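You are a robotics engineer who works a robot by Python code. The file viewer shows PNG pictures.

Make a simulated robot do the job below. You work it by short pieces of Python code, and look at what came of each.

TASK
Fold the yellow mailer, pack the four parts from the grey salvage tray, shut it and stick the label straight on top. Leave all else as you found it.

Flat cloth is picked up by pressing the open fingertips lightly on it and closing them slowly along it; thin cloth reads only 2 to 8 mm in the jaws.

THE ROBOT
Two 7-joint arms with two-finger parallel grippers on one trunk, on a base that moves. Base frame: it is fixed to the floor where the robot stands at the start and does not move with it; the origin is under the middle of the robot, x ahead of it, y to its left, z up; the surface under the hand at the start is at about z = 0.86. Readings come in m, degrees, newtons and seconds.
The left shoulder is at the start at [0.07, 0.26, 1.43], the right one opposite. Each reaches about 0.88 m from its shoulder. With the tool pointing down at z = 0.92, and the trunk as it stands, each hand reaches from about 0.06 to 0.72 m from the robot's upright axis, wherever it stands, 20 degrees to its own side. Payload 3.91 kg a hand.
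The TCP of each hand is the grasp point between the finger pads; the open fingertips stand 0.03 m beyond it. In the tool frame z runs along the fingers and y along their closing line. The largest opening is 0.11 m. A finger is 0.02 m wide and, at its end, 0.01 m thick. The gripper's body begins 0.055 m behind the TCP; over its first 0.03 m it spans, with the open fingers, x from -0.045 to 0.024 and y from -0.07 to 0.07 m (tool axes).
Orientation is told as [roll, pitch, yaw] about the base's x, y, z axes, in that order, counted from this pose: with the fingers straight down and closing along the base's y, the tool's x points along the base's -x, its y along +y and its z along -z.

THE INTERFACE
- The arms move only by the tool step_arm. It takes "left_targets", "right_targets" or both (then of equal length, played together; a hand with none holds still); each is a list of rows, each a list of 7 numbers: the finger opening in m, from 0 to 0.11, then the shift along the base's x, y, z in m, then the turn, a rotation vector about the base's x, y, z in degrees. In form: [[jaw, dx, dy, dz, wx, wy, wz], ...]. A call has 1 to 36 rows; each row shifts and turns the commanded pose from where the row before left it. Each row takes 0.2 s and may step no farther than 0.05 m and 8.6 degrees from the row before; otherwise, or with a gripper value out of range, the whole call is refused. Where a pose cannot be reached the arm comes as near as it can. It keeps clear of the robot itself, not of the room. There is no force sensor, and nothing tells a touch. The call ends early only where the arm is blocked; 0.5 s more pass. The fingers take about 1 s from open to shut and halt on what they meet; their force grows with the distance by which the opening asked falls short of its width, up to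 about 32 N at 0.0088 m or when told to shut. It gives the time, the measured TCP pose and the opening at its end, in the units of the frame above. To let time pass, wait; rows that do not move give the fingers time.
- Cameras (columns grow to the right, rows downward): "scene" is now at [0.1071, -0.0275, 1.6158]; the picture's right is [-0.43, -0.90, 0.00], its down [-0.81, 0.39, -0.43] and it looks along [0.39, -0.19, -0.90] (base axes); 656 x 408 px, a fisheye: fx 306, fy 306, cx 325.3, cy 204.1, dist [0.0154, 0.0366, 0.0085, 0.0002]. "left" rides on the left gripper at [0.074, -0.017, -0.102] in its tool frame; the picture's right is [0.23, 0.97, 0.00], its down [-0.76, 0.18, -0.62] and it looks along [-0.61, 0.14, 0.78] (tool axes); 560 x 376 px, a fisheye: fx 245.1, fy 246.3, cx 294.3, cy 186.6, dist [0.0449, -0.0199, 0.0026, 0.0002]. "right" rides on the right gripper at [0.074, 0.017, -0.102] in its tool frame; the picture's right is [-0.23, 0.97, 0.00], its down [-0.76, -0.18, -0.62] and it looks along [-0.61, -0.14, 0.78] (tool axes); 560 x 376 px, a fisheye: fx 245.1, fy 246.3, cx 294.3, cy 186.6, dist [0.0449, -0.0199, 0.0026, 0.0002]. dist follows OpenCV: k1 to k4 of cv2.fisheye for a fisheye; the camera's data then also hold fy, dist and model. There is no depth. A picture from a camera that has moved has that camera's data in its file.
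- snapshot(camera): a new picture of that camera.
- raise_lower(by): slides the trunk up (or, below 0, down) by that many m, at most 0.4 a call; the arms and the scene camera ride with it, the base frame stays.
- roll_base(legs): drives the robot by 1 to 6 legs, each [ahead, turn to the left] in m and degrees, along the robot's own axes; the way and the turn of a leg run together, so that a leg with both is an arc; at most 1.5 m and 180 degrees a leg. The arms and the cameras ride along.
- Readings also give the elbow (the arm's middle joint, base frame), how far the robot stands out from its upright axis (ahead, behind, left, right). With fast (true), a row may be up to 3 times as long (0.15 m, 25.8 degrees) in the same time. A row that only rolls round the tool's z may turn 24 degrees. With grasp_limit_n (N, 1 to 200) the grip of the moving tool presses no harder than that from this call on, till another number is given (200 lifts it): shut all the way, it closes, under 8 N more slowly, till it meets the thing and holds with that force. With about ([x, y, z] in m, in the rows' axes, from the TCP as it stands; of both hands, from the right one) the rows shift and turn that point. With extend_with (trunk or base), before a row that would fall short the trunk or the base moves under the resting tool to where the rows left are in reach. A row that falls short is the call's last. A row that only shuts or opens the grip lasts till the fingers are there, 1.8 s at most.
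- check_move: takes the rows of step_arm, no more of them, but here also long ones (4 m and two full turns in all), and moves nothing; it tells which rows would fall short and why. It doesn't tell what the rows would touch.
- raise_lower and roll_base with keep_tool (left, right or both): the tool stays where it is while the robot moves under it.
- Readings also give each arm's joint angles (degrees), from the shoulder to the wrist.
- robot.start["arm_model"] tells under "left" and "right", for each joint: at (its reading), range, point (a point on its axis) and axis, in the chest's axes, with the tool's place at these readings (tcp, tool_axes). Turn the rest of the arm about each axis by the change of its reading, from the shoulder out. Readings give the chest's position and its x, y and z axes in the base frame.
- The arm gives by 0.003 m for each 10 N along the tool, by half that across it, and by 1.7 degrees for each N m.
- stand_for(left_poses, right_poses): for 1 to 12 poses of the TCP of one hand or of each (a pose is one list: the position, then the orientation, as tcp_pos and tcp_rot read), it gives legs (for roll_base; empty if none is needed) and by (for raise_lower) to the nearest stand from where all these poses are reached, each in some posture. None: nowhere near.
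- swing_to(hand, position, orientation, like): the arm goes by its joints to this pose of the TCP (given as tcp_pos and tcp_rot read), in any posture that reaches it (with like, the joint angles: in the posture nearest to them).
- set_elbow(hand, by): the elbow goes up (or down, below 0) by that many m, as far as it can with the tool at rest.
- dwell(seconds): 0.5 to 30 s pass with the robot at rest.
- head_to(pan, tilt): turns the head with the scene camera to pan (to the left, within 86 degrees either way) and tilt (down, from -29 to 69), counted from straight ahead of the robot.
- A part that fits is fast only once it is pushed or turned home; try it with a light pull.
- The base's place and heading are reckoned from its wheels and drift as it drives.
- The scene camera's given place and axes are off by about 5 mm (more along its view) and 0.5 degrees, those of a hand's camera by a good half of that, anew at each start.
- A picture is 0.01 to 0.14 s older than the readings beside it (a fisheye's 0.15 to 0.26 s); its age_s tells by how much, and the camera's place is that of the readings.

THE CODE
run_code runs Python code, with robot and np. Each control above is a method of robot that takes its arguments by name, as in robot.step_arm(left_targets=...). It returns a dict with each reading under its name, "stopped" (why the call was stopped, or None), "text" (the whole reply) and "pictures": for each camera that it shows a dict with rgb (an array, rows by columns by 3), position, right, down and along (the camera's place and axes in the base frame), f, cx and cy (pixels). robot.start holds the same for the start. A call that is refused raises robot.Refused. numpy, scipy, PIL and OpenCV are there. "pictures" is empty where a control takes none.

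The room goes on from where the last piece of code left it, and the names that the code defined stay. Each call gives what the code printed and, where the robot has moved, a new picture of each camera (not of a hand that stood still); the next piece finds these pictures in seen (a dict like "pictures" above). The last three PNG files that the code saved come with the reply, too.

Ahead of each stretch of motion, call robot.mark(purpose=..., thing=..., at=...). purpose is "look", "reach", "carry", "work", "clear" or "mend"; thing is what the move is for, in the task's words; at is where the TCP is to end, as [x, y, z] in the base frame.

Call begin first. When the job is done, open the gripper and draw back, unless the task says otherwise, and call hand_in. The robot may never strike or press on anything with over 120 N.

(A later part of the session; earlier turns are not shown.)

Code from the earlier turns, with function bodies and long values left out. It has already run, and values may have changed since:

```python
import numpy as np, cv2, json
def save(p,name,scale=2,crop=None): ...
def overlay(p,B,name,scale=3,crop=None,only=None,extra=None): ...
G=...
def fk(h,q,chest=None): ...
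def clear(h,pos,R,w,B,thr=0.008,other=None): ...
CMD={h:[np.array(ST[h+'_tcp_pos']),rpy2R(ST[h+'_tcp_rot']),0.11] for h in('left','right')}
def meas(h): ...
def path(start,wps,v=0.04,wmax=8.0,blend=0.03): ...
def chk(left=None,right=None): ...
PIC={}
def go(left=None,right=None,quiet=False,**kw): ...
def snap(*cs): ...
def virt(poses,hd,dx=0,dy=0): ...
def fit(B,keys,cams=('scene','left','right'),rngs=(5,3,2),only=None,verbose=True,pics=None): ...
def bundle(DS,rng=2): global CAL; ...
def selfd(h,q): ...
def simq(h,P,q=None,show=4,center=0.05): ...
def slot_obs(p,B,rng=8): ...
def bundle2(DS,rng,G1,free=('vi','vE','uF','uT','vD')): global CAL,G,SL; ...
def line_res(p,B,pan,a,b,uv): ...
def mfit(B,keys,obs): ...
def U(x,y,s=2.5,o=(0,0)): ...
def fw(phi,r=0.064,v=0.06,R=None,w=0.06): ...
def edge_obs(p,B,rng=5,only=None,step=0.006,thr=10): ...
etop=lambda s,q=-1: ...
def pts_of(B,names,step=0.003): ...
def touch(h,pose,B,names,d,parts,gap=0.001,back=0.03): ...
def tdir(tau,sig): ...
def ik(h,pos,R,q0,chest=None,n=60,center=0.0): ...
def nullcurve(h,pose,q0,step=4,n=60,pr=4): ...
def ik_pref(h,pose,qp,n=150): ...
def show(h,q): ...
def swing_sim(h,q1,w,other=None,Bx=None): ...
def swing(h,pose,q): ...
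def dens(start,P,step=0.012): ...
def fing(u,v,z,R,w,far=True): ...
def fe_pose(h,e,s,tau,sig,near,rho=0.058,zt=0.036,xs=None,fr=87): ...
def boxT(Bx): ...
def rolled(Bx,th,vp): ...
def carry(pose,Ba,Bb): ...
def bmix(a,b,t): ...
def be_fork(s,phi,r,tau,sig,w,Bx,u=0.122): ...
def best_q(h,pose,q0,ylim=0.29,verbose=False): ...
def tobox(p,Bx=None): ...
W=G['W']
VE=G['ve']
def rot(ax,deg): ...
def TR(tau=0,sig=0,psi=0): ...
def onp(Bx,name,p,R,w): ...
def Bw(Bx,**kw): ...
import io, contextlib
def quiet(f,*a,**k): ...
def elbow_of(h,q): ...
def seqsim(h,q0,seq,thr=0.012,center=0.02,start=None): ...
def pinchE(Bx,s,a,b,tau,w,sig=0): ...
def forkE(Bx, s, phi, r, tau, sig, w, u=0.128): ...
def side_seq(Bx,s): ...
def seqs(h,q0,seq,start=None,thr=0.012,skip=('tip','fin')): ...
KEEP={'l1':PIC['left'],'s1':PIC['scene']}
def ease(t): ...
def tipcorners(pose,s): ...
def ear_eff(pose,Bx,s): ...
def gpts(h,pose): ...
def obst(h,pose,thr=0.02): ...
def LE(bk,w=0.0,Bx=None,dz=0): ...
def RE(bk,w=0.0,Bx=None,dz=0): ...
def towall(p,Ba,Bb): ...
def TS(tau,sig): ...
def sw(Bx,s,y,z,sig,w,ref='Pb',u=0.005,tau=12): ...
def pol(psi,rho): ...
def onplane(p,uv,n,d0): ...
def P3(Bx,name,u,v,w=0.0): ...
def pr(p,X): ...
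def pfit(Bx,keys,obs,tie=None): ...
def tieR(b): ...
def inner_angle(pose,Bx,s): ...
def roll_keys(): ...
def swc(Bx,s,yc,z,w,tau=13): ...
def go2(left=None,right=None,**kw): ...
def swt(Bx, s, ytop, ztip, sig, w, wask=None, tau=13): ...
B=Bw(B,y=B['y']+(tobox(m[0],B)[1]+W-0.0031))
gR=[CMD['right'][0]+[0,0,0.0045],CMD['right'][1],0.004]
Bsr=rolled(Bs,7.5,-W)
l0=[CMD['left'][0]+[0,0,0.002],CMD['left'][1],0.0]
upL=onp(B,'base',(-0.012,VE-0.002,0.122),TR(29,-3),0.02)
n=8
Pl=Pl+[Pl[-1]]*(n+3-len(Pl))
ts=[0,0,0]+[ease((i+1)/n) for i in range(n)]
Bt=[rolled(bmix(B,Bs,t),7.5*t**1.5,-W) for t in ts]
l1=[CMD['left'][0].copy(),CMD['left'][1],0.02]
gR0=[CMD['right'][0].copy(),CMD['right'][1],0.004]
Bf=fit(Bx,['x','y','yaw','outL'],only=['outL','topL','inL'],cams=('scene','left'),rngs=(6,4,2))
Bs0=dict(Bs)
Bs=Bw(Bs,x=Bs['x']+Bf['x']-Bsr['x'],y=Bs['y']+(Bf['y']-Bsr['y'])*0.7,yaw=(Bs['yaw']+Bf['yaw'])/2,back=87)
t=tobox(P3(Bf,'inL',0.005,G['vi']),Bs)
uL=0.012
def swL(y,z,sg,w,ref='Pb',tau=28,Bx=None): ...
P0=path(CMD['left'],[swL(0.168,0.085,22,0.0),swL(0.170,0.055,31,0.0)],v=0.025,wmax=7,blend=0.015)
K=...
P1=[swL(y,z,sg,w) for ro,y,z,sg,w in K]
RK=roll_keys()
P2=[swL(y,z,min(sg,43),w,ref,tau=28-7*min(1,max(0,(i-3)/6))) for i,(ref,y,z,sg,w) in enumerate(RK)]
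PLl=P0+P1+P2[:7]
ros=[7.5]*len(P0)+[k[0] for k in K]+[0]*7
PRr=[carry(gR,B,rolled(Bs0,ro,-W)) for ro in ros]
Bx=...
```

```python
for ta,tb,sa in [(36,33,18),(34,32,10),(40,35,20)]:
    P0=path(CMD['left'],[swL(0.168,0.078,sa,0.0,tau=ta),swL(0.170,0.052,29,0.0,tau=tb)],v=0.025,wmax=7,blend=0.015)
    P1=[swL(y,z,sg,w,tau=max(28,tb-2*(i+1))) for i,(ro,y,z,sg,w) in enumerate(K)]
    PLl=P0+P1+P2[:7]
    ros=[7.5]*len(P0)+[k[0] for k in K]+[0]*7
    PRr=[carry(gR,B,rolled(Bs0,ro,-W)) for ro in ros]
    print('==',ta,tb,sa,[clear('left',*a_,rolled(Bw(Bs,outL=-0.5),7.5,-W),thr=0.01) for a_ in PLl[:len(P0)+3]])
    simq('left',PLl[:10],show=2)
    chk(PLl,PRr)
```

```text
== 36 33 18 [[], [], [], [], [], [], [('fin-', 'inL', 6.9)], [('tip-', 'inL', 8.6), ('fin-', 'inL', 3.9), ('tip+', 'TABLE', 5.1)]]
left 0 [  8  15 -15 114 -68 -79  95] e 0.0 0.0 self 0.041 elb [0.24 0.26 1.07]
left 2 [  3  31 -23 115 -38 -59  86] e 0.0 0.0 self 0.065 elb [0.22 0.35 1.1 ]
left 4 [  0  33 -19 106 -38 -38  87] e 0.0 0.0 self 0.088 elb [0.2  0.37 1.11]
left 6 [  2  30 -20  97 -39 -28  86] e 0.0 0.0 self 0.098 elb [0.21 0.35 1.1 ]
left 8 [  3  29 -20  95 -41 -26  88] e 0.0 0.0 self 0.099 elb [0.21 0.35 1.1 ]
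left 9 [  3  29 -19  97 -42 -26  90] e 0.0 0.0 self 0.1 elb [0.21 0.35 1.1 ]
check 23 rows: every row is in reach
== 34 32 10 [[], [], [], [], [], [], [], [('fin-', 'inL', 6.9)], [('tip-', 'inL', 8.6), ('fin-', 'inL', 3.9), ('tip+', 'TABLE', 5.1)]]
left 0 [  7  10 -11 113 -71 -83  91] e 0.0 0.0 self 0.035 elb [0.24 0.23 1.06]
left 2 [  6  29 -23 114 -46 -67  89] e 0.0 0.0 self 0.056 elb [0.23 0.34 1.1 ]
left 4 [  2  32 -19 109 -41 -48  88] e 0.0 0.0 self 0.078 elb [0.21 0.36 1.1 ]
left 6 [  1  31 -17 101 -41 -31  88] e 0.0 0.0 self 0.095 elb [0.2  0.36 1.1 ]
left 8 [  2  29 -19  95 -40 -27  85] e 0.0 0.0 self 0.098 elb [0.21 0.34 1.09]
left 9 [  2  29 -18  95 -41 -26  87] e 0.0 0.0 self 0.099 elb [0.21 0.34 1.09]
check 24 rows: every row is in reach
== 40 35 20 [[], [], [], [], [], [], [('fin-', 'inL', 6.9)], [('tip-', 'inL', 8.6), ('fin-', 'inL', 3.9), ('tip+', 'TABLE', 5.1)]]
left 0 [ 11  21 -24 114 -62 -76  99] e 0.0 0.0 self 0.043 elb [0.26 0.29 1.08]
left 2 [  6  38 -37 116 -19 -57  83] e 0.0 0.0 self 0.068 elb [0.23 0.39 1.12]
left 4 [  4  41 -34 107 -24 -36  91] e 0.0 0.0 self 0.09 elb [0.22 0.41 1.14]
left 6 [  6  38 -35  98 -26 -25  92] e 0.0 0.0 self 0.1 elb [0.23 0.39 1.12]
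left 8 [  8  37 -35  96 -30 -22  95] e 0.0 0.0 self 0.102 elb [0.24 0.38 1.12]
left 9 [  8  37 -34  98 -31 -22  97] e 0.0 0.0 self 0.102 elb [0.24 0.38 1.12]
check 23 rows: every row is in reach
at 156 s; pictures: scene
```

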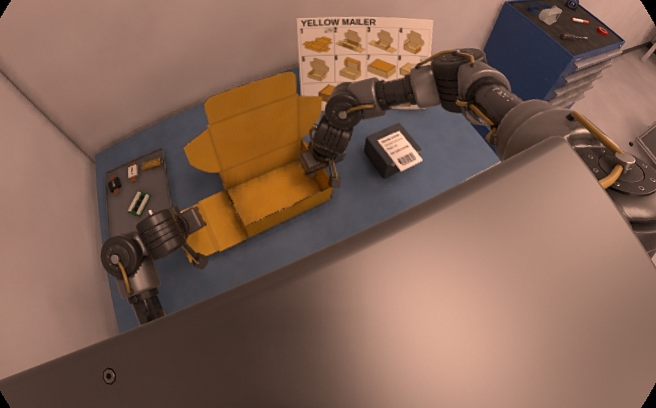

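```python
outL=swL(0.180,0.066,29,0.02,tau=29)
q1=ik('left',outL[0],outL[1],np.array([1,14,7,106,-70,-48,85.]))[0]; show('left',q1)
Bx=rolled(Bw(Bs,outL=-0.5),7.5,-W)
s=io.StringIO()
with contextlib.redirect_stdout(s): swing_sim('left',q1,0.02,other=('right',*CMD['right']),Bx=Bx)
print(s.getvalue())
ok=all(l.strip().endswith('[]') for l in s.getvalue().strip().split('\n')) and fk('left',q1)[2][3][1]<0.30
if ok:
    robot.mark(purpose='reach',thing='yellow mailer (left side wall)',at=[float(x) for x in outL[0]])
    swing('left',outL,q1)
    P0=[swL(0.170,0.050,32,0.0,tau=28.5)]
    P1=[swL(y,z,sg,w) for ro,y,z,sg,w in K]
    PLl=P0+P1+P2[:7]; PLl+=[PLl[-1]]
    ros=[7.5]*len(P0)+[k[0] for k in K]+[0]*8
    PRr=[carry(gR,B,rolled(Bs0,ro,-W)) for ro in ros]
    for i,ro in enumerate(ros):
        if ro==0: PRr[i][0]=PRr[i][0]-[0,0,0.001]
    simq('left',PLl,show=2); chk(PLl,PRr)
    snap(); overlay(PIC['left'],Bx,'l.png',2,only=['outL','topL','inL','feL','beL'])
```

```text
left [  0  17  10 104 -69 -45  83] self 0.081 elb [0.197 0.283 1.068]
  0.0 [0.549 0.056 0.983] elb [0.24 0.16 1.06] self 0.024 []
  0.1 [0.548 0.063 0.973] elb [0.24 0.17 1.06] self 0.03 []
  0.2 [0.547 0.071 0.964] elb [0.23 0.19 1.06] self 0.036 [('tip+', 'inL', 19.5)]
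  0.3 [0.546 0.08  0.957] elb [0.23 0.2  1.06] self 0.043 [('tip+', 'inL', 10.8), ('tip-', 'inL', 19.6)]
  0.4 [0.546 0.089 0.952] elb [0.22 0.21 1.06] self 0.048 [('tip+', 'inL', 3.9), ('tip-', 'inL', 13.7)]
  0.5 [0.547 0.098 0.947] elb [0.22 0.22 1.06] self 0.054 [('tip+', 'inL', 0.5), ('tip-', 'inL', 9.2)]
  0.6 [0.548 0.108 0.944] elb [0.21 0.24 1.06] self 0.06 [('tip+', 'inL', 7.2), ('tip-', 'inL', 6.1)]
  0.7 [0.55  0.119 0.943] elb [0.21 0.25 1.06] self 0.066 [('tip+', 'inL', 16.7), ('tip-', 'inL', 4.5)]
  0.8 [0.552 0.131 0.942] elb [0.21 0.26 1.06] self 0.071 [('tip-', 'inL', 7.4)]
  0.9 [0.555 0.143 0.943] elb [0.2  0.27 1.06] self 0.076 [('tip-', 'inL', 15.6)]
  1.0 [0.558 0.156 0.946] elb [0.2  0.28 1.07] self 0.081 []
at 156 s; pictures: none, as the robot has not moved
```

```python
outL=swL(0.176,0.092,27,0.02,tau=31)
q1=ik('left',outL[0],outL[1],np.array([0,14,9,108,-74,-52,88.]))[0]; show('left',q1)
s=io.StringIO()
with contextlib.redirect_stdout(s): swing_sim('left',q1,0.02,other=('right',*CMD['right']),Bx=Bx)
print(s.getvalue())
import re
mins=[float(x) for x in re.findall(r"', (-?[0-9.]+)\)",s.getvalue())]
P0=[swL(0.176,0.071,29,0.006,tau=30),swL(0.170,0.050,32,0.0,tau=28.5)]
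P1=[swL(y,z,sg,w) for ro,y,z,sg,w in K]
PLl=P0+P1+P2[:7]; PLl+=[PLl[-1]]
simq('left',PLl,q=q1,show=3)
ok=(not mins or min(mins)>12) and fk('left',q1)[2][3][1]<0.30
if ok:
    robot.mark(purpose='reach',thing='yellow mailer (left side wall)',at=[float(x) for x in outL[0]])
    swing('left',outL,q1)
    ros=[7.5]*len(P0)+[k[0] for k in K]+[0]*8
    PRr=[carry(gR,B,rolled(Bs0,ro,-W)) for ro in ros]
    for i,ro in enumerate(ros):
        if ro==0: PRr[i][0]=PRr[i][0]-[0,0,0.001]
    simq('left',PLl,show=2); chk(PLl,PRr)
    snap(); overlay(PIC['left'],Bx,'l.png',2,only=['outL','topL','inL','feL','beL'])
```

```text
left [  1  15  11 109 -74 -50  88] self 0.076 elb [0.202 0.275 1.066]
  0.0 [0.549 0.056 0.983] elb [0.24 0.16 1.06] self 0.024 []
  0.1 [0.548 0.064 0.976] elb [0.24 0.17 1.06] self 0.03 []
  0.2 [0.548 0.073 0.971] elb [0.23 0.19 1.06] self 0.035 []
  0.3 [0.548 0.081 0.967] elb [0.23 0.2  1.06] self 0.041 []
  0.4 [0.549 0.091 0.965] elb [0.22 0.21 1.06] self 0.046 [('tip+', 'inL', 17.0)]
  0.5 [0.55  0.1   0.963] elb [0.22 0.22 1.06] self 0.051 [('tip+', 'inL', 16.7)]
  0.6 [0.551 0.11  0.963] elb [0.22 0.23 1.06] self 0.057 [('tip+', 'inL', 18.9)]
  0.7 [0.552 0.12  0.963] elb [0.21 0.24 1.06] self 0.062 []
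  0.8 [0.554 0.13  0.965] elb [0.21 0.25 1.06] self 0.067 []
  0.9 [0.555 0.141 0.968] elb [0.21 0.26 1.06] self 0.072 []
  1.0 [0.557 0.152 0.972] elb [0.2  0.28 1.07] self 0.076 []

left 0 [  0  17   8 106 -68 -46  84] e 0.0 0.0 self 0.08 elb [0.2  0.28 1.07]
left 3 [ -1  15   4  94 -57 -37  74] e 0.0 0.0 self 0.089 elb [0.19 0.27 1.06]
left 6 [  0  13   5  95 -60 -34  78] e 0.0 0.0 self 0.092 elb [0.19 0.26 1.06]
left 9 [  2  13   0 103 -62 -37  88] e 0.0 0.0 self 0.089 elb [0.2  0.25 1.06]
left 12 [  3  11  -4 105 -60 -42  91] e 0.0 0.0 self 0.085 elb [0.21 0.24 1.06]
left 15 [  5   7  -9 106 -57 -50  91] e 0.0 0.0 self 0.076 elb [0.22 0.21 1.06]
left 18 [  8   3 -16 102 -49 -62  83] e 0.0 0.0 self 0.062 elb [0.24 0.18 1.06]
left 20 [ 10   2 -21 101 -47 -69  82] e 0.0 0.0 self 0.052 elb [0.25 0.17 1.06]
left [0.5568 0.1511 0.9724] [-30.7, -27.1, 17.3] w 0.0194 err mm [-0.3 -0.4  0. ] deg [-0.   0.2  0. ] q [1.0, 16.7, 9.7, 109.3, -72.8, -48.7, 88.5] elb [0.2003, 0.2796, 1.0681]
right [ 0.5767 -0.309   0.9029] [7.5, -12.9, 0.7] w 0.0091 err mm [-1.  -1.8 -0.4] deg [-0.2 -0.   0.4] q [62.3, 30.9, -101.1, 87.1, -47.0, -26.3, 132.0] elb [0.4196, -0.536, 1.2663]
t 157.7 chest [0.0736, -0.0863, 1.43]
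left 0 [  0  18   7 106 -67 -45  84] e 0.0 0.0 self 0.081 elb [0.19 0.29 1.07]
left 2 [  0  17   4  97 -60 -38  78] e 0.0 0.0 self 0.088 elb [0.19 0.28 1.07]
left 4 [ -1  14   3  92 -56 -35  72] e 0.0 0.0 self 0.089 elb [0.19 0.26 1.06]
left 6 [  0  14   4  95 -59 -34  78] e 0.0 0.0 self 0.092 elb [0.19 0.26 1.06]
left 8 [  1  13   2 100 -61 -35  85] e 0.0 0.0 self 0.091 elb [0.2  0.25 1.06]
left 10 [  2  13  -1 103 -61 -38  90] e 0.0 0.0 self 0.088 elb [0.21 0.25 1.06]
left 12 [  3  11  -4 105 -60 -41  91] e 0.0 0.0 self 0.085 elb [0.21 0.24 1.06]
left 14 [  5   9  -7 106 -59 -46  92] e 0.0 0.0 self 0.08 elb [0.22 0.22 1.06]
left 16 [  5   5 -11 105 -53 -53  86] e 0.0 0.0 self 0.073 elb [0.22 0.19 1.06]
left 18 [  8   3 -16 102 -49 -62  83] e 0.0 0.0 self 0.062 elb [0.24 0.18 1.06]
left 20 [ 10   3 -20 100 -47 -69  81] e 0.0 0.0 self 0.053 elb [0.25 0.17 1.06]
check 21 rows: every row is in reach
at 158 s; pictures: scene, left, l.png
```

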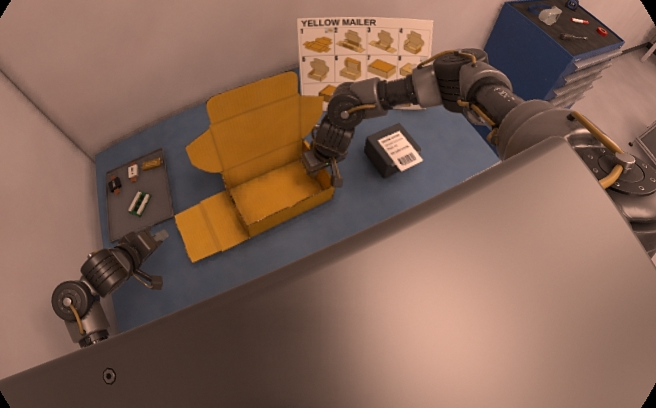

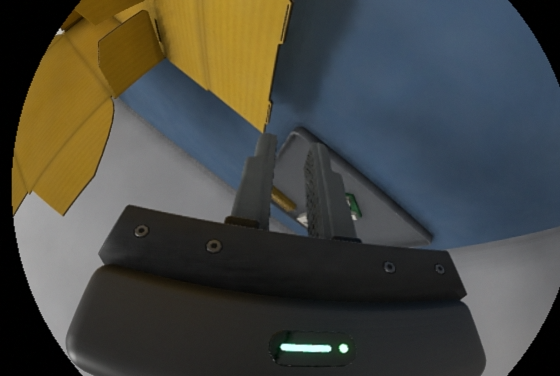

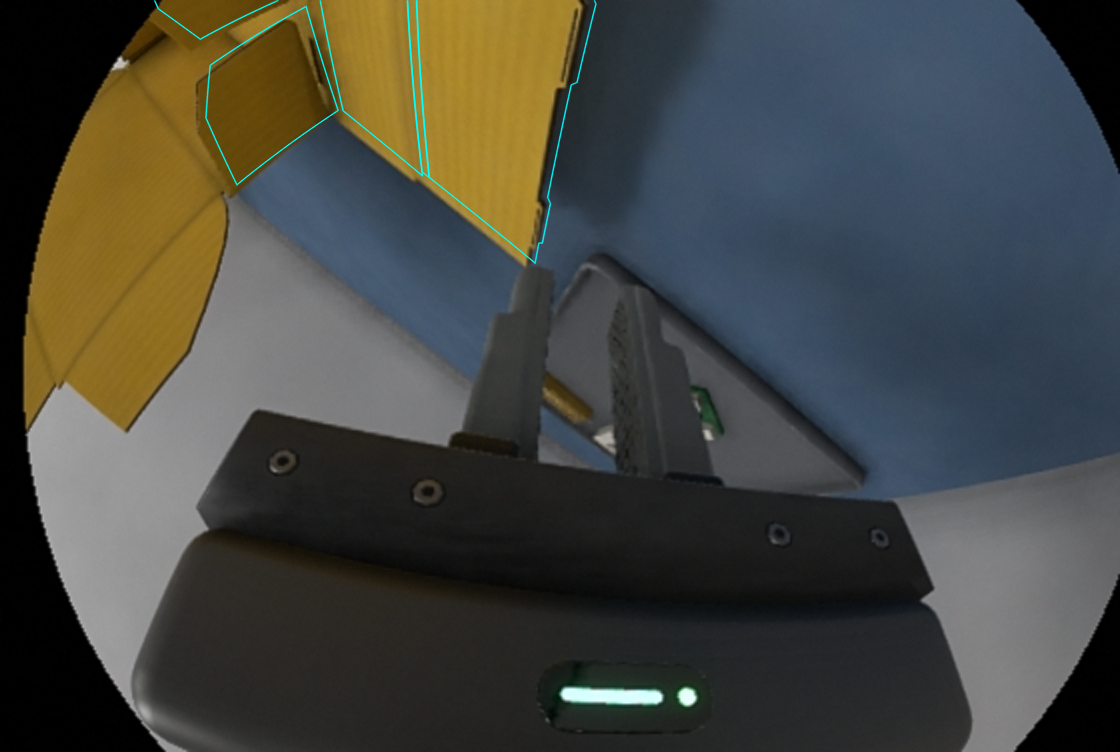

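```python
snap()
for cams in [('scene',),('left',)]:
    Bf=fit(Bx,['x','y','yaw'],only=['outL','topL','inL','lid','dustL'][:3],cams=cams,rngs=(8,5,2))
print(Bx['x'],Bx['y'],Bx['yaw'])
print(PIC['left'].get('age_s'),PIC['scene'].get('age_s'))
Bf=fit(Bx,['x','y','yaw'],only=['outL','topL','inL'],cams=('scene','left'),rngs=(8,5,2))
overlay(PIC['scene'],Bf,'s.png',5,crop=(160,60,360,280))
overlay(PIC['left'],Bf,'l.png',2,only=['outL','topL','inL','feL','beL'])
```

```text
{'scene': 36} med 0.1 {'x': 0.5704, 'y': -0.185, 'yaw': 2.3374}
{'left': 22} med 0.03 {'x': 0.5837, 'y': -0.1843, 'yaw': 2.6096}
0.5724726428138177 -0.18029544173001077 2.0523531645257305
0.196 0.211
{'scene': 36, 'left': 9} med 0.11 {'x': 0.5706, 'y': -0.1849, 'yaw': 2.4011}
at 158 s; pictures: s.png, l.png
```

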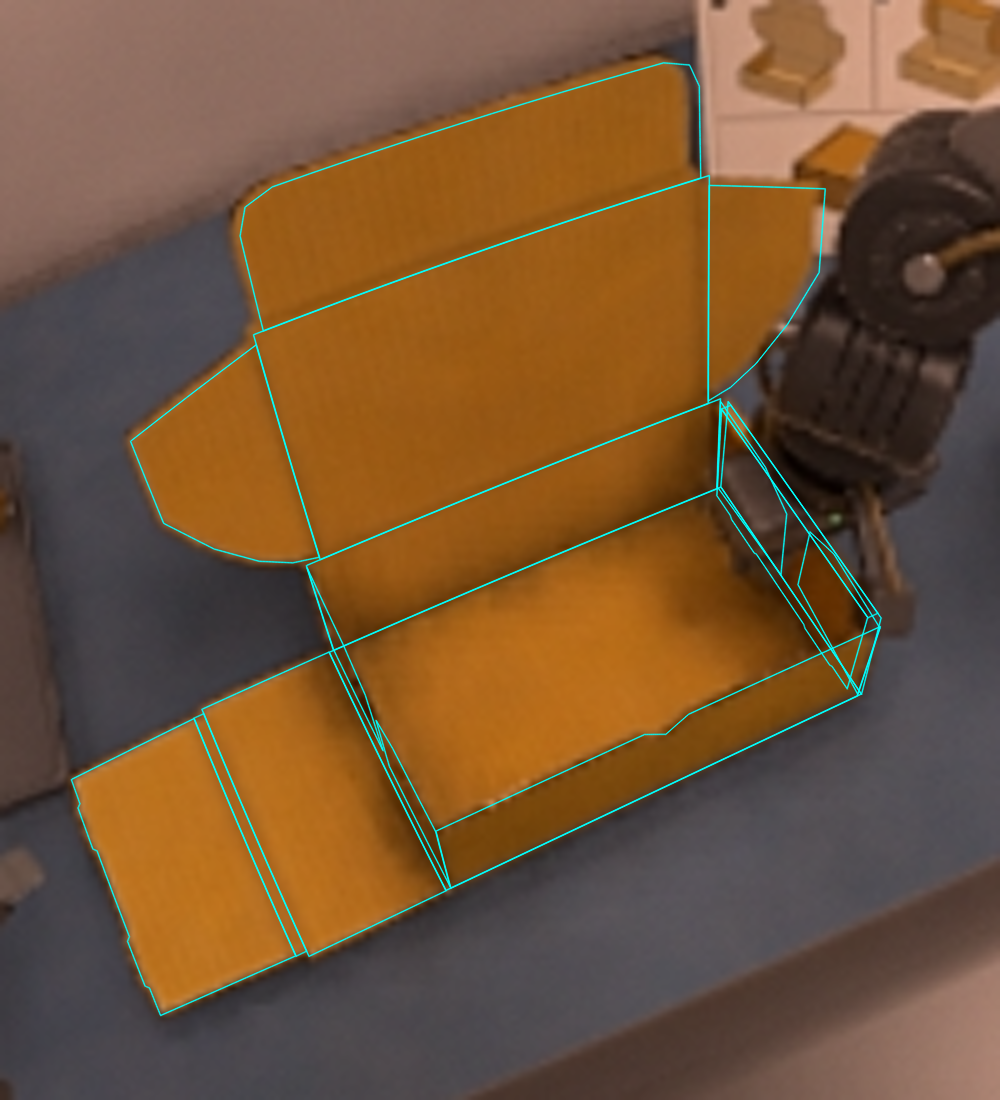

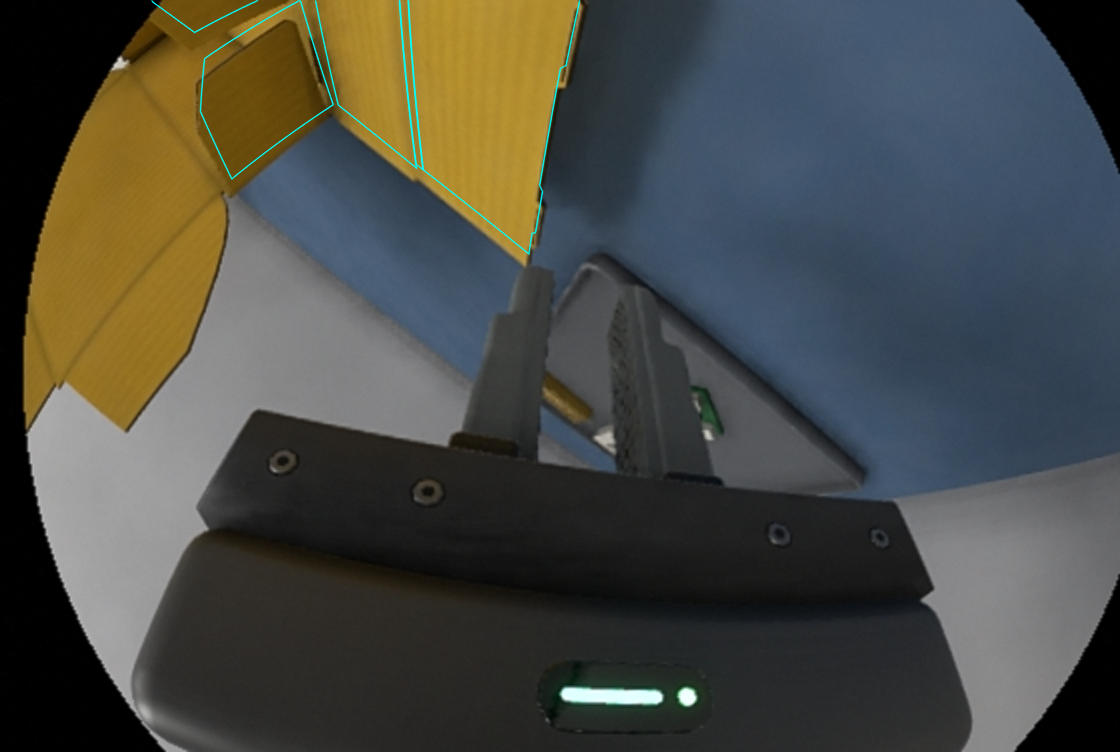

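```python
Bs=Bw(Bs,x=0.5735,y=-0.1815,yaw=2.2)
P0=[swL(0.176,0.071,29,0.006,tau=30),swL(0.170,0.050,32,0.0,tau=28.5)]
P1=[swL(y,z,sg,w) for ro,y,z,sg,w in K]
P2=[swL(y,z,min(sg,43),w,ref,tau=28-7*min(1,max(0,(i-3)/6))) for i,(ref,y,z,sg,w) in enumerate(RK)]
PLl=P0+P1+P2[:7]; PLl+=[PLl[-1]]
chk(PLl,PRr)
robot.mark(purpose='work',thing='yellow mailer (raise the left side wall and roll it over the ears)',at=[float(x) for x in PLl[-1][0]])
go(PLl,PRr)
snap()
Bx=Bw(Bs,outL=90,topL=40,inL=40)
overlay(PIC['scene'],Bx,'s.png',5,crop=(160,60,360,280))
overlay(PIC['left'],Bx,'l.png',2,only=['outL','topL','inL','front','back','base'])
save(PIC['right'],'r.png',5,crop=(440,60,560,260))
```

```text
check 21 rows: every row is in reach
NOTE ["left joints allow a turn about the tool's z of: [350.0, -30.0]", "right joints allow a turn about the tool's z of: [220.0, -330.0]"]
left [ 0.5695 -0.0679  0.9655] [-27.6, -22.3, 13.4] w 0.0581 err mm [ 0.8 -0.4  1.5] deg [-0.4 -0.3  0.1] q [7.6, -1.7, -16.1, 100.8, -41.6, -71.0, 71.0] elb [0.2336, 0.1448, 1.06]
right [ 0.5777 -0.3036  0.9042] [-0.1, -13.0, 2.1] w 0.0091 err mm [ 0.2 -1.9  1.9] deg [-0.1 -0.   0.1] q [64.2, 25.8, -103.4, 85.7, -54.0, -31.4, 138.5] elb [0.4381, -0.4995, 1.2708]
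t 162.0 chest [0.0739, -0.0864, 1.4291]
at 162 s; pictures: scene, right, left, s.png, l.png, r.png
```

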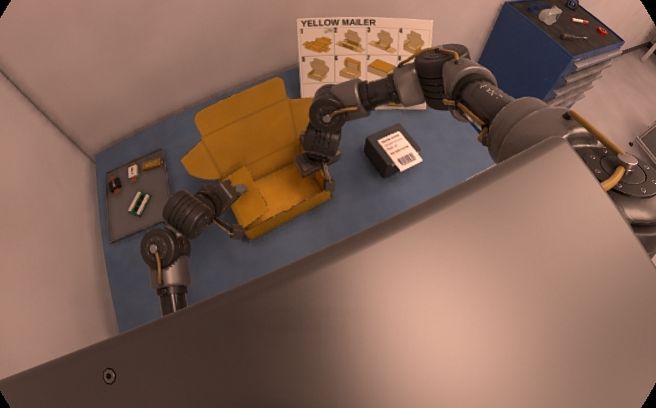

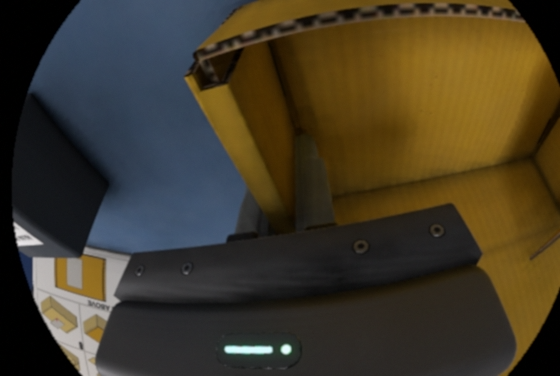

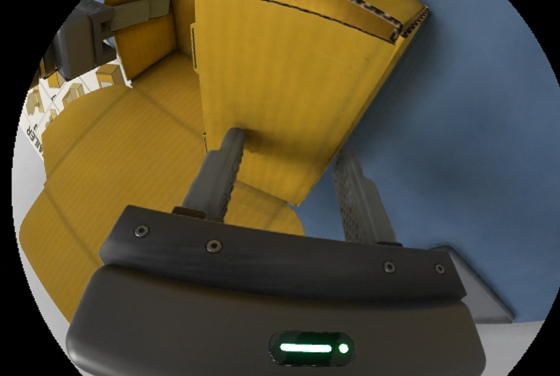

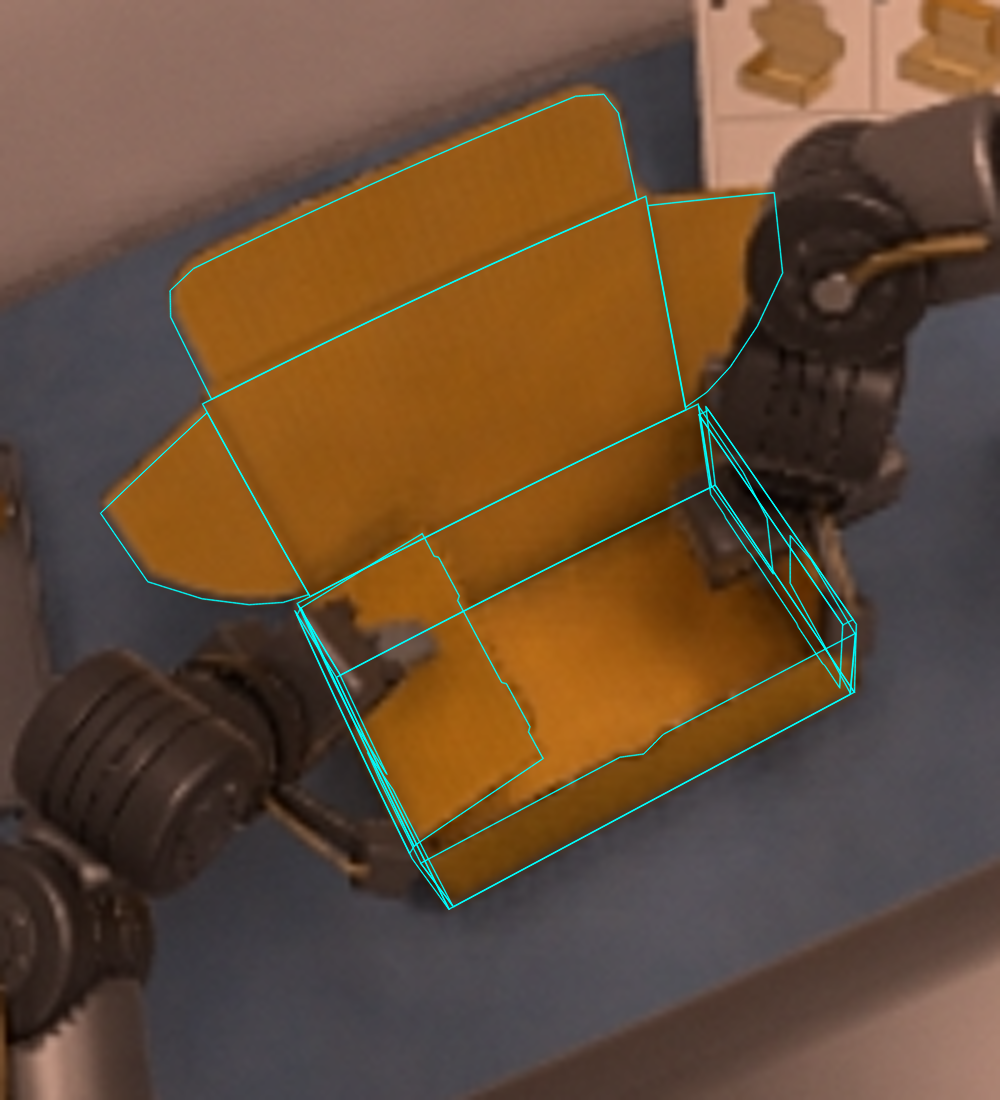

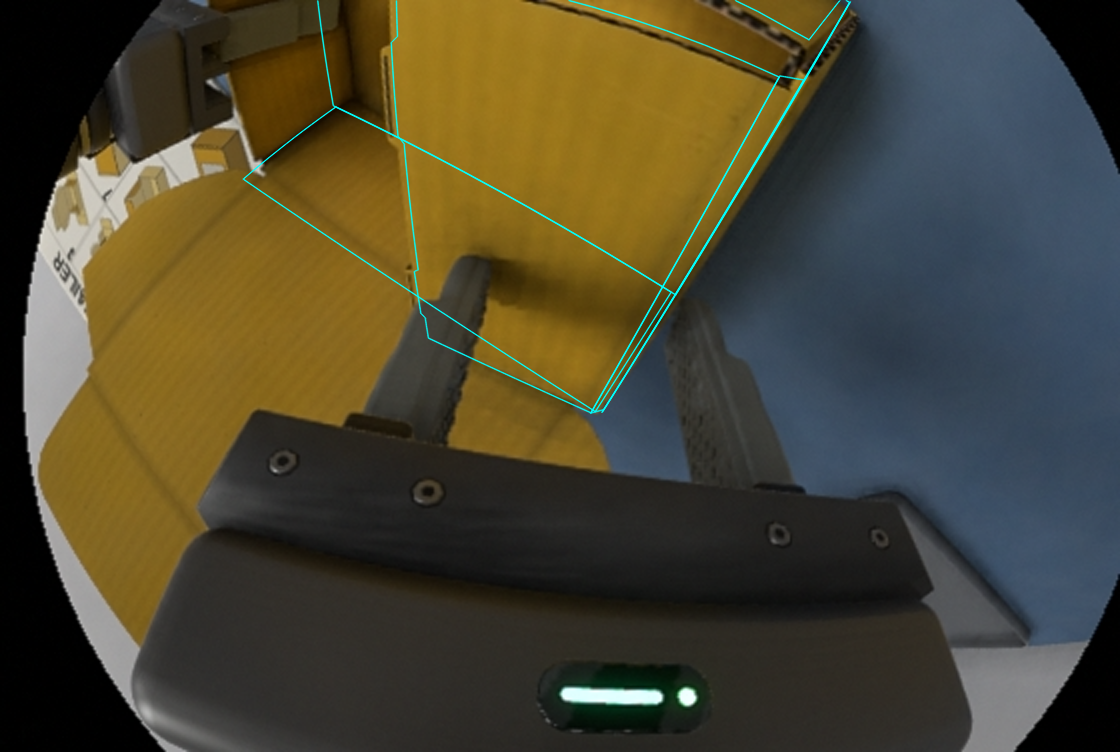

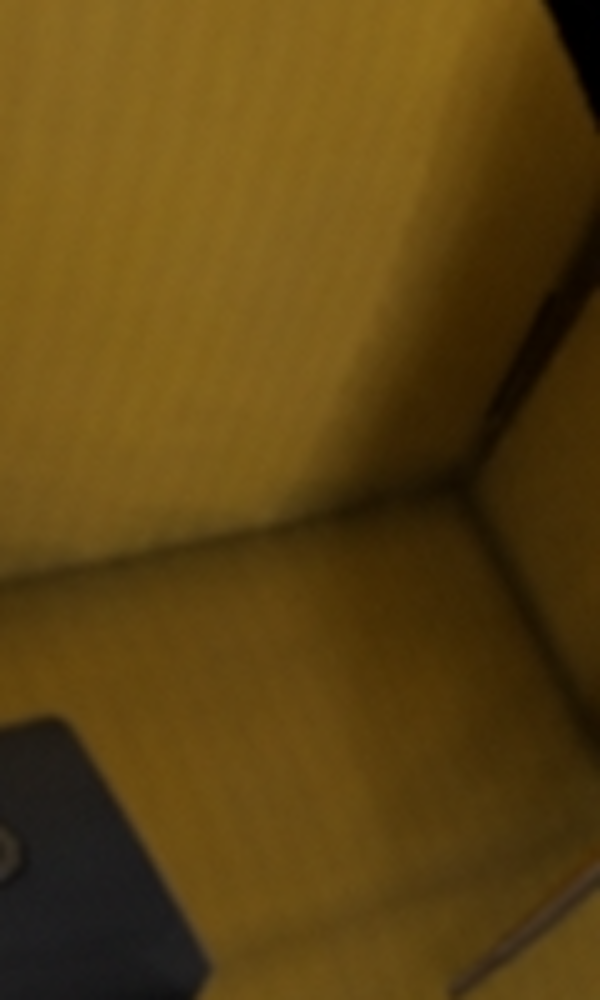

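```python
Bs=Bw(Bs,x=0.5745,y=-0.182)
def swtL(ytop,ztip,sig,w,wask=None,tau=20):
    y=ytop-(0.079-ztip)*np.tan(np.radians(sig))
    p=sw(Bs,1,y,ztip,sig,w,'Po',u=0.01,tau=tau); p[2]=w if wask is None else wask; return p
PLl=[swL(0.0025,0.058,18,0.058,'Po',tau=23),swL(0.0025,0.053,11,0.053,'Po',tau=22),swL(0.0025,0.046,5,0.048,'Po',tau=21),swtL(0.003,0.040,0,0.043),swtL(0.003,0.032,-3,0.039),swtL(0.003,0.025,-5,0.035),swtL(0.003,0.020,-5,0.035),
     swtL(0.003,0.018,-5,0.030),swtL(0.0025,0.018,-5,0.026,0.023),swtL(0.0025,0.018,-5,0.021,0.014),swtL(0.002,0.0185,-4,0.016,0.004),swtL(0.002,0.019,-2.5,0.012,0.001)]
PLl+=[PLl[-1]]*2
for p in PLl:
    g_,d2=inner_angle(p,Bs,1); b_=max(0,min(g_,270)-90)/2
    print(np.round(p[0],3),g_,d2,[c for c in clear('left',*p,Bw(Bs,outL=90,topL=min(b_,62),inL=2*b_-min(b_,62)),thr=0.012,other=('right',*CMD['right'])) if c[0][:3] not in('tip','fin') or c[1] in ('front','back','base')])
simq('left',PLl,show=2)
chk(PLl,None)
```

```text
[ 0.571 -0.073  0.958] 187 0.05 []
[ 0.571 -0.075  0.95 ] 202 0.05 []
[ 0.572 -0.076  0.941] 217 0.053 []
[ 0.57  -0.076  0.933] 229 0.056 []
[ 0.57  -0.073  0.924] 240 0.06 []
[ 0.57  -0.07   0.916] 248 0.065 []
[ 0.57  -0.07   0.911] 250 0.069 []
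[ 0.57  -0.067  0.909] 254 0.069 [('body', 'topL', 11.7), ('body', 'inL', 11.7)]
[ 0.57  -0.065  0.91 ] 258 0.068 [('body', 'topL', 11.7), ('body', 'inL', 11.8)]
[ 0.57  -0.063  0.91 ] 264 0.066 [('body', 'topL', 11.7), ('body', 'inL', 11.8)]
[ 0.57  -0.061  0.911] 269 0.064 []
[ 0.57  -0.06   0.912] 271 0.063 []
[ 0.57  -0.06   0.912] 271 0.063 []
[ 0.57  -0.06   0.912] 271 0.063 []
left 0 [ 11   0 -23  98 -36 -77  71] e 0.0 0.0 self 0.041 elb [0.26 0.15 1.06]
left 2 [ 18   2 -37  92 -30 -86  74] e 0.0 0.0 self 0.03 elb [0.3  0.16 1.08]
left 4 [ 22   3 -44  86 -28 -90  76] e 0.0 0.0 self 0.025 elb [0.32 0.16 1.09]
left 6 [ 23   3 -47  84 -28 -89  78] e 0.0 0.0 self 0.027 elb [0.33 0.16 1.09]
left 8 [ 23   4 -47  84 -28 -88  78] e 0.0 0.0 self 0.027 elb [0.33 0.16 1.09]
left 10 [ 22   4 -45  85 -29 -88  77] e 0.0 0.0 self 0.028 elb [0.32 0.17 1.09]
left 12 [ 22   4 -44  86 -29 -87  77] e 0.0 0.0 self 0.029 elb [0.32 0.17 1.09]
left 13 [ 22   4 -44  86 -29 -87  77] e 0.0 0.0 self 0.029 elb [0.32 0.17 1.09]
check 14 rows: every row is in reach
at 162 s; pictures: scene
```

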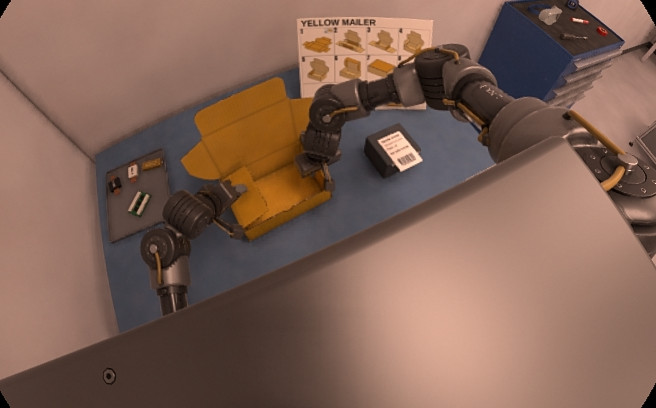

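```python
robot.mark(purpose='work',thing='yellow mailer (press the left inner wall out against the ears)',at=[float(x) for x in PLl[-1][0]])
go(PLl,None)
snap()
save(PIC['left'],'l.png',5,crop=(200,0,440,240))
save(PIC['right'],'r.png',6,crop=(460,70,560,250))
```

```text
NOTE ["left joints allow a turn about the tool's z of: [360.0, -180.0]"]
left [ 0.5695 -0.061   0.9149] [1.1, -20.1, 1.3] w 0.0089 err mm [-0.1 -0.8  3.3] deg [-1.5 -0.2 -0.5] q [20.7, 4.5, -42.8, 87.3, -27.9, -86.1, 74.7] elb [0.3158, 0.1698, 1.0825]
right [ 0.5775 -0.3038  0.9041] [-0.2, -13.0, 2.1] w 0.0091 err mm [ 0.  -2.1  1.8] deg [-0.2 -0.   0.1] q [64.2, 25.7, -103.4, 85.5, -54.0, -31.2, 138.4] elb [0.4381, -0.4995, 1.2708]
t 165.0 chest [0.0719, -0.0851, 1.4294]
at 165 s; pictures: scene, left, l.png, r.png
```

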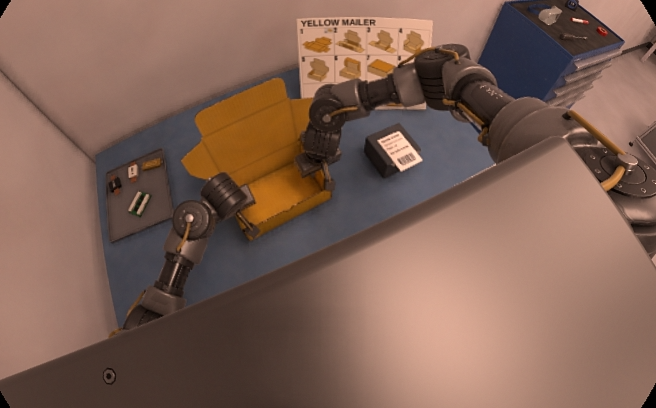

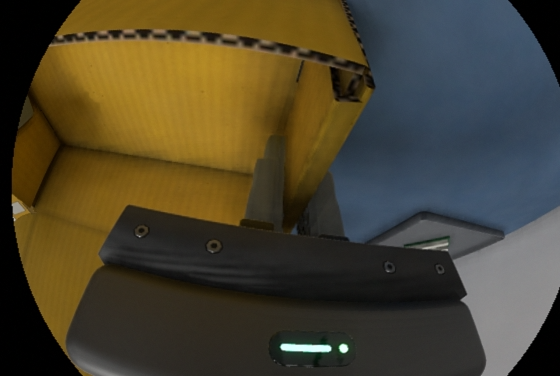

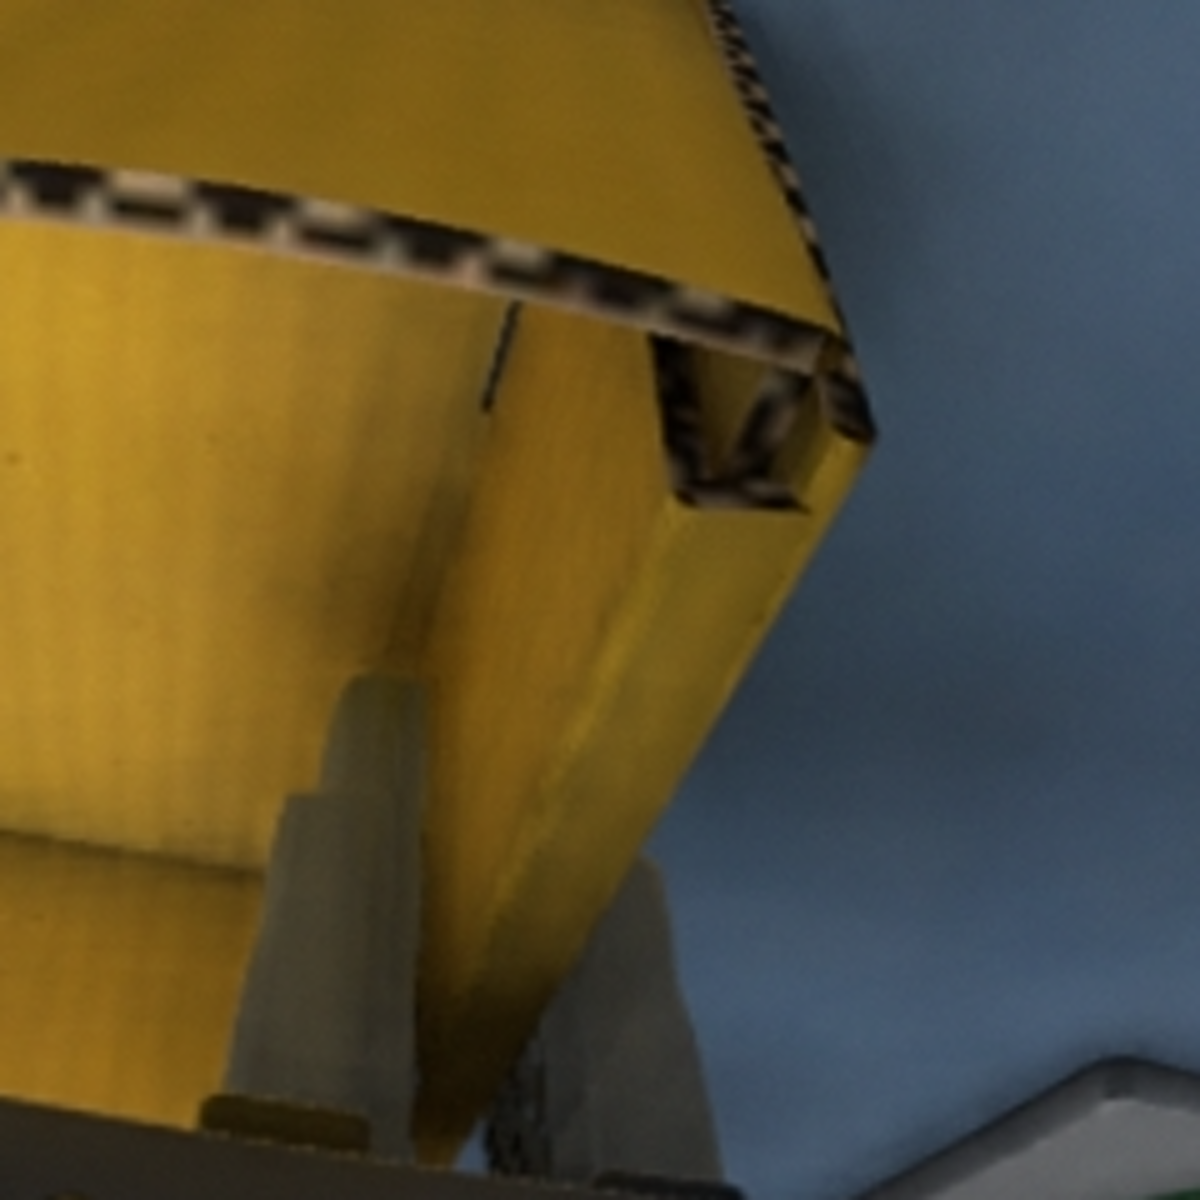

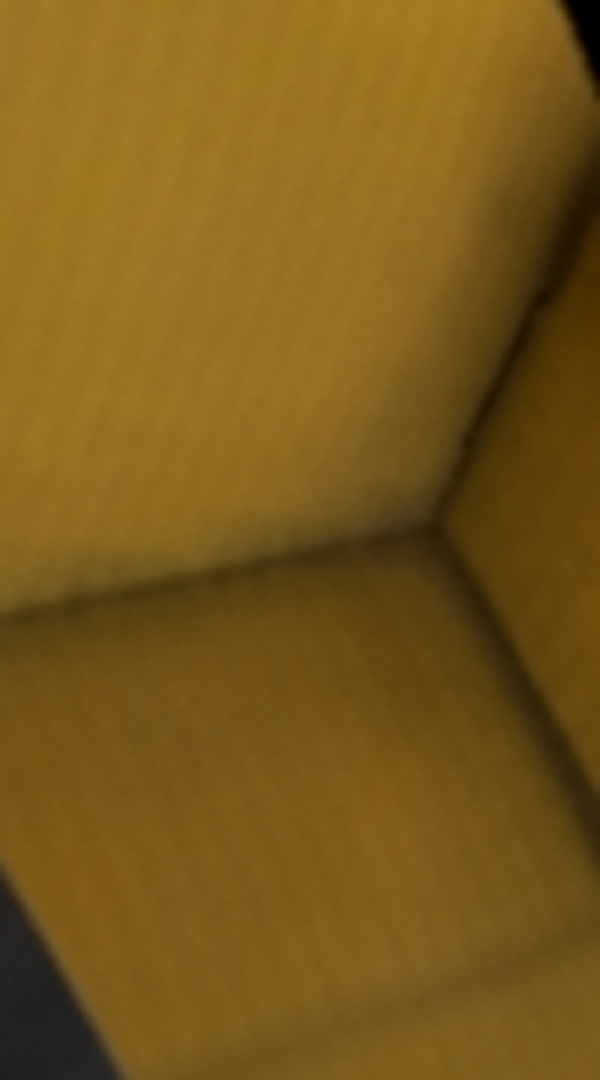

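```python
m=meas('left'); t=tobox(m[0],Bs); yc=t[1]-W; print(t,yc)
def swcL(z,w): return sw(Bs,1,yc,z,0,w,'T',u=0.01,tau=20)
PLl=[swcL(0.019,0.0068),swcL(0.016,0.0068),swcL(0.013,0.0068),swcL(0.010,0.0068),swcL(0.008,0.0068)]
PLl+=[PLl[-1]]*2
robot.mark(purpose='work',thing='yellow mailer (press the left wall\'s top down)',at=[float(x) for x in PLl[-1][0]])
go(PLl,None)
snap()
save(PIC['left'],'l.png',5,crop=(200,0,440,240))
save(PIC['right'],'r.png',6,crop=(460,70,560,250))
save(PIC['left'],'l2.png',6,crop=(0,70,140,240))
```

```text
[-0.0004  0.1211  0.0536] -0.003503799277919592
NOTE ["left joints allow a turn about the tool's z of: [360.0, -170.0]"]
left [ 0.5691 -0.0616  0.9045] [0.5, -19.9, 1.8] w 0.0093 err mm [-0.5 -0.6  3.6] deg [ 0.5  0.1 -0.2] q [20.9, 4.9, -43.9, 85.5, -26.8, -83.7, 75.2] elb [0.314, 0.172, 1.0826]
right [ 0.5774 -0.3038  0.9041] [-0.2, -13.1, 1.8] w 0.0091 err mm [-0.1 -2.1  1.8] deg [-0.2 -0.1 -0.2] q [64.2, 25.7, -103.4, 85.5, -54.0, -31.3, 138.4] elb [0.4381, -0.4995, 1.2708]
t 166.5 chest [0.072, -0.085, 1.4294]
at 167 s; pictures: scene, left, l.png, r.png, l2.png
```

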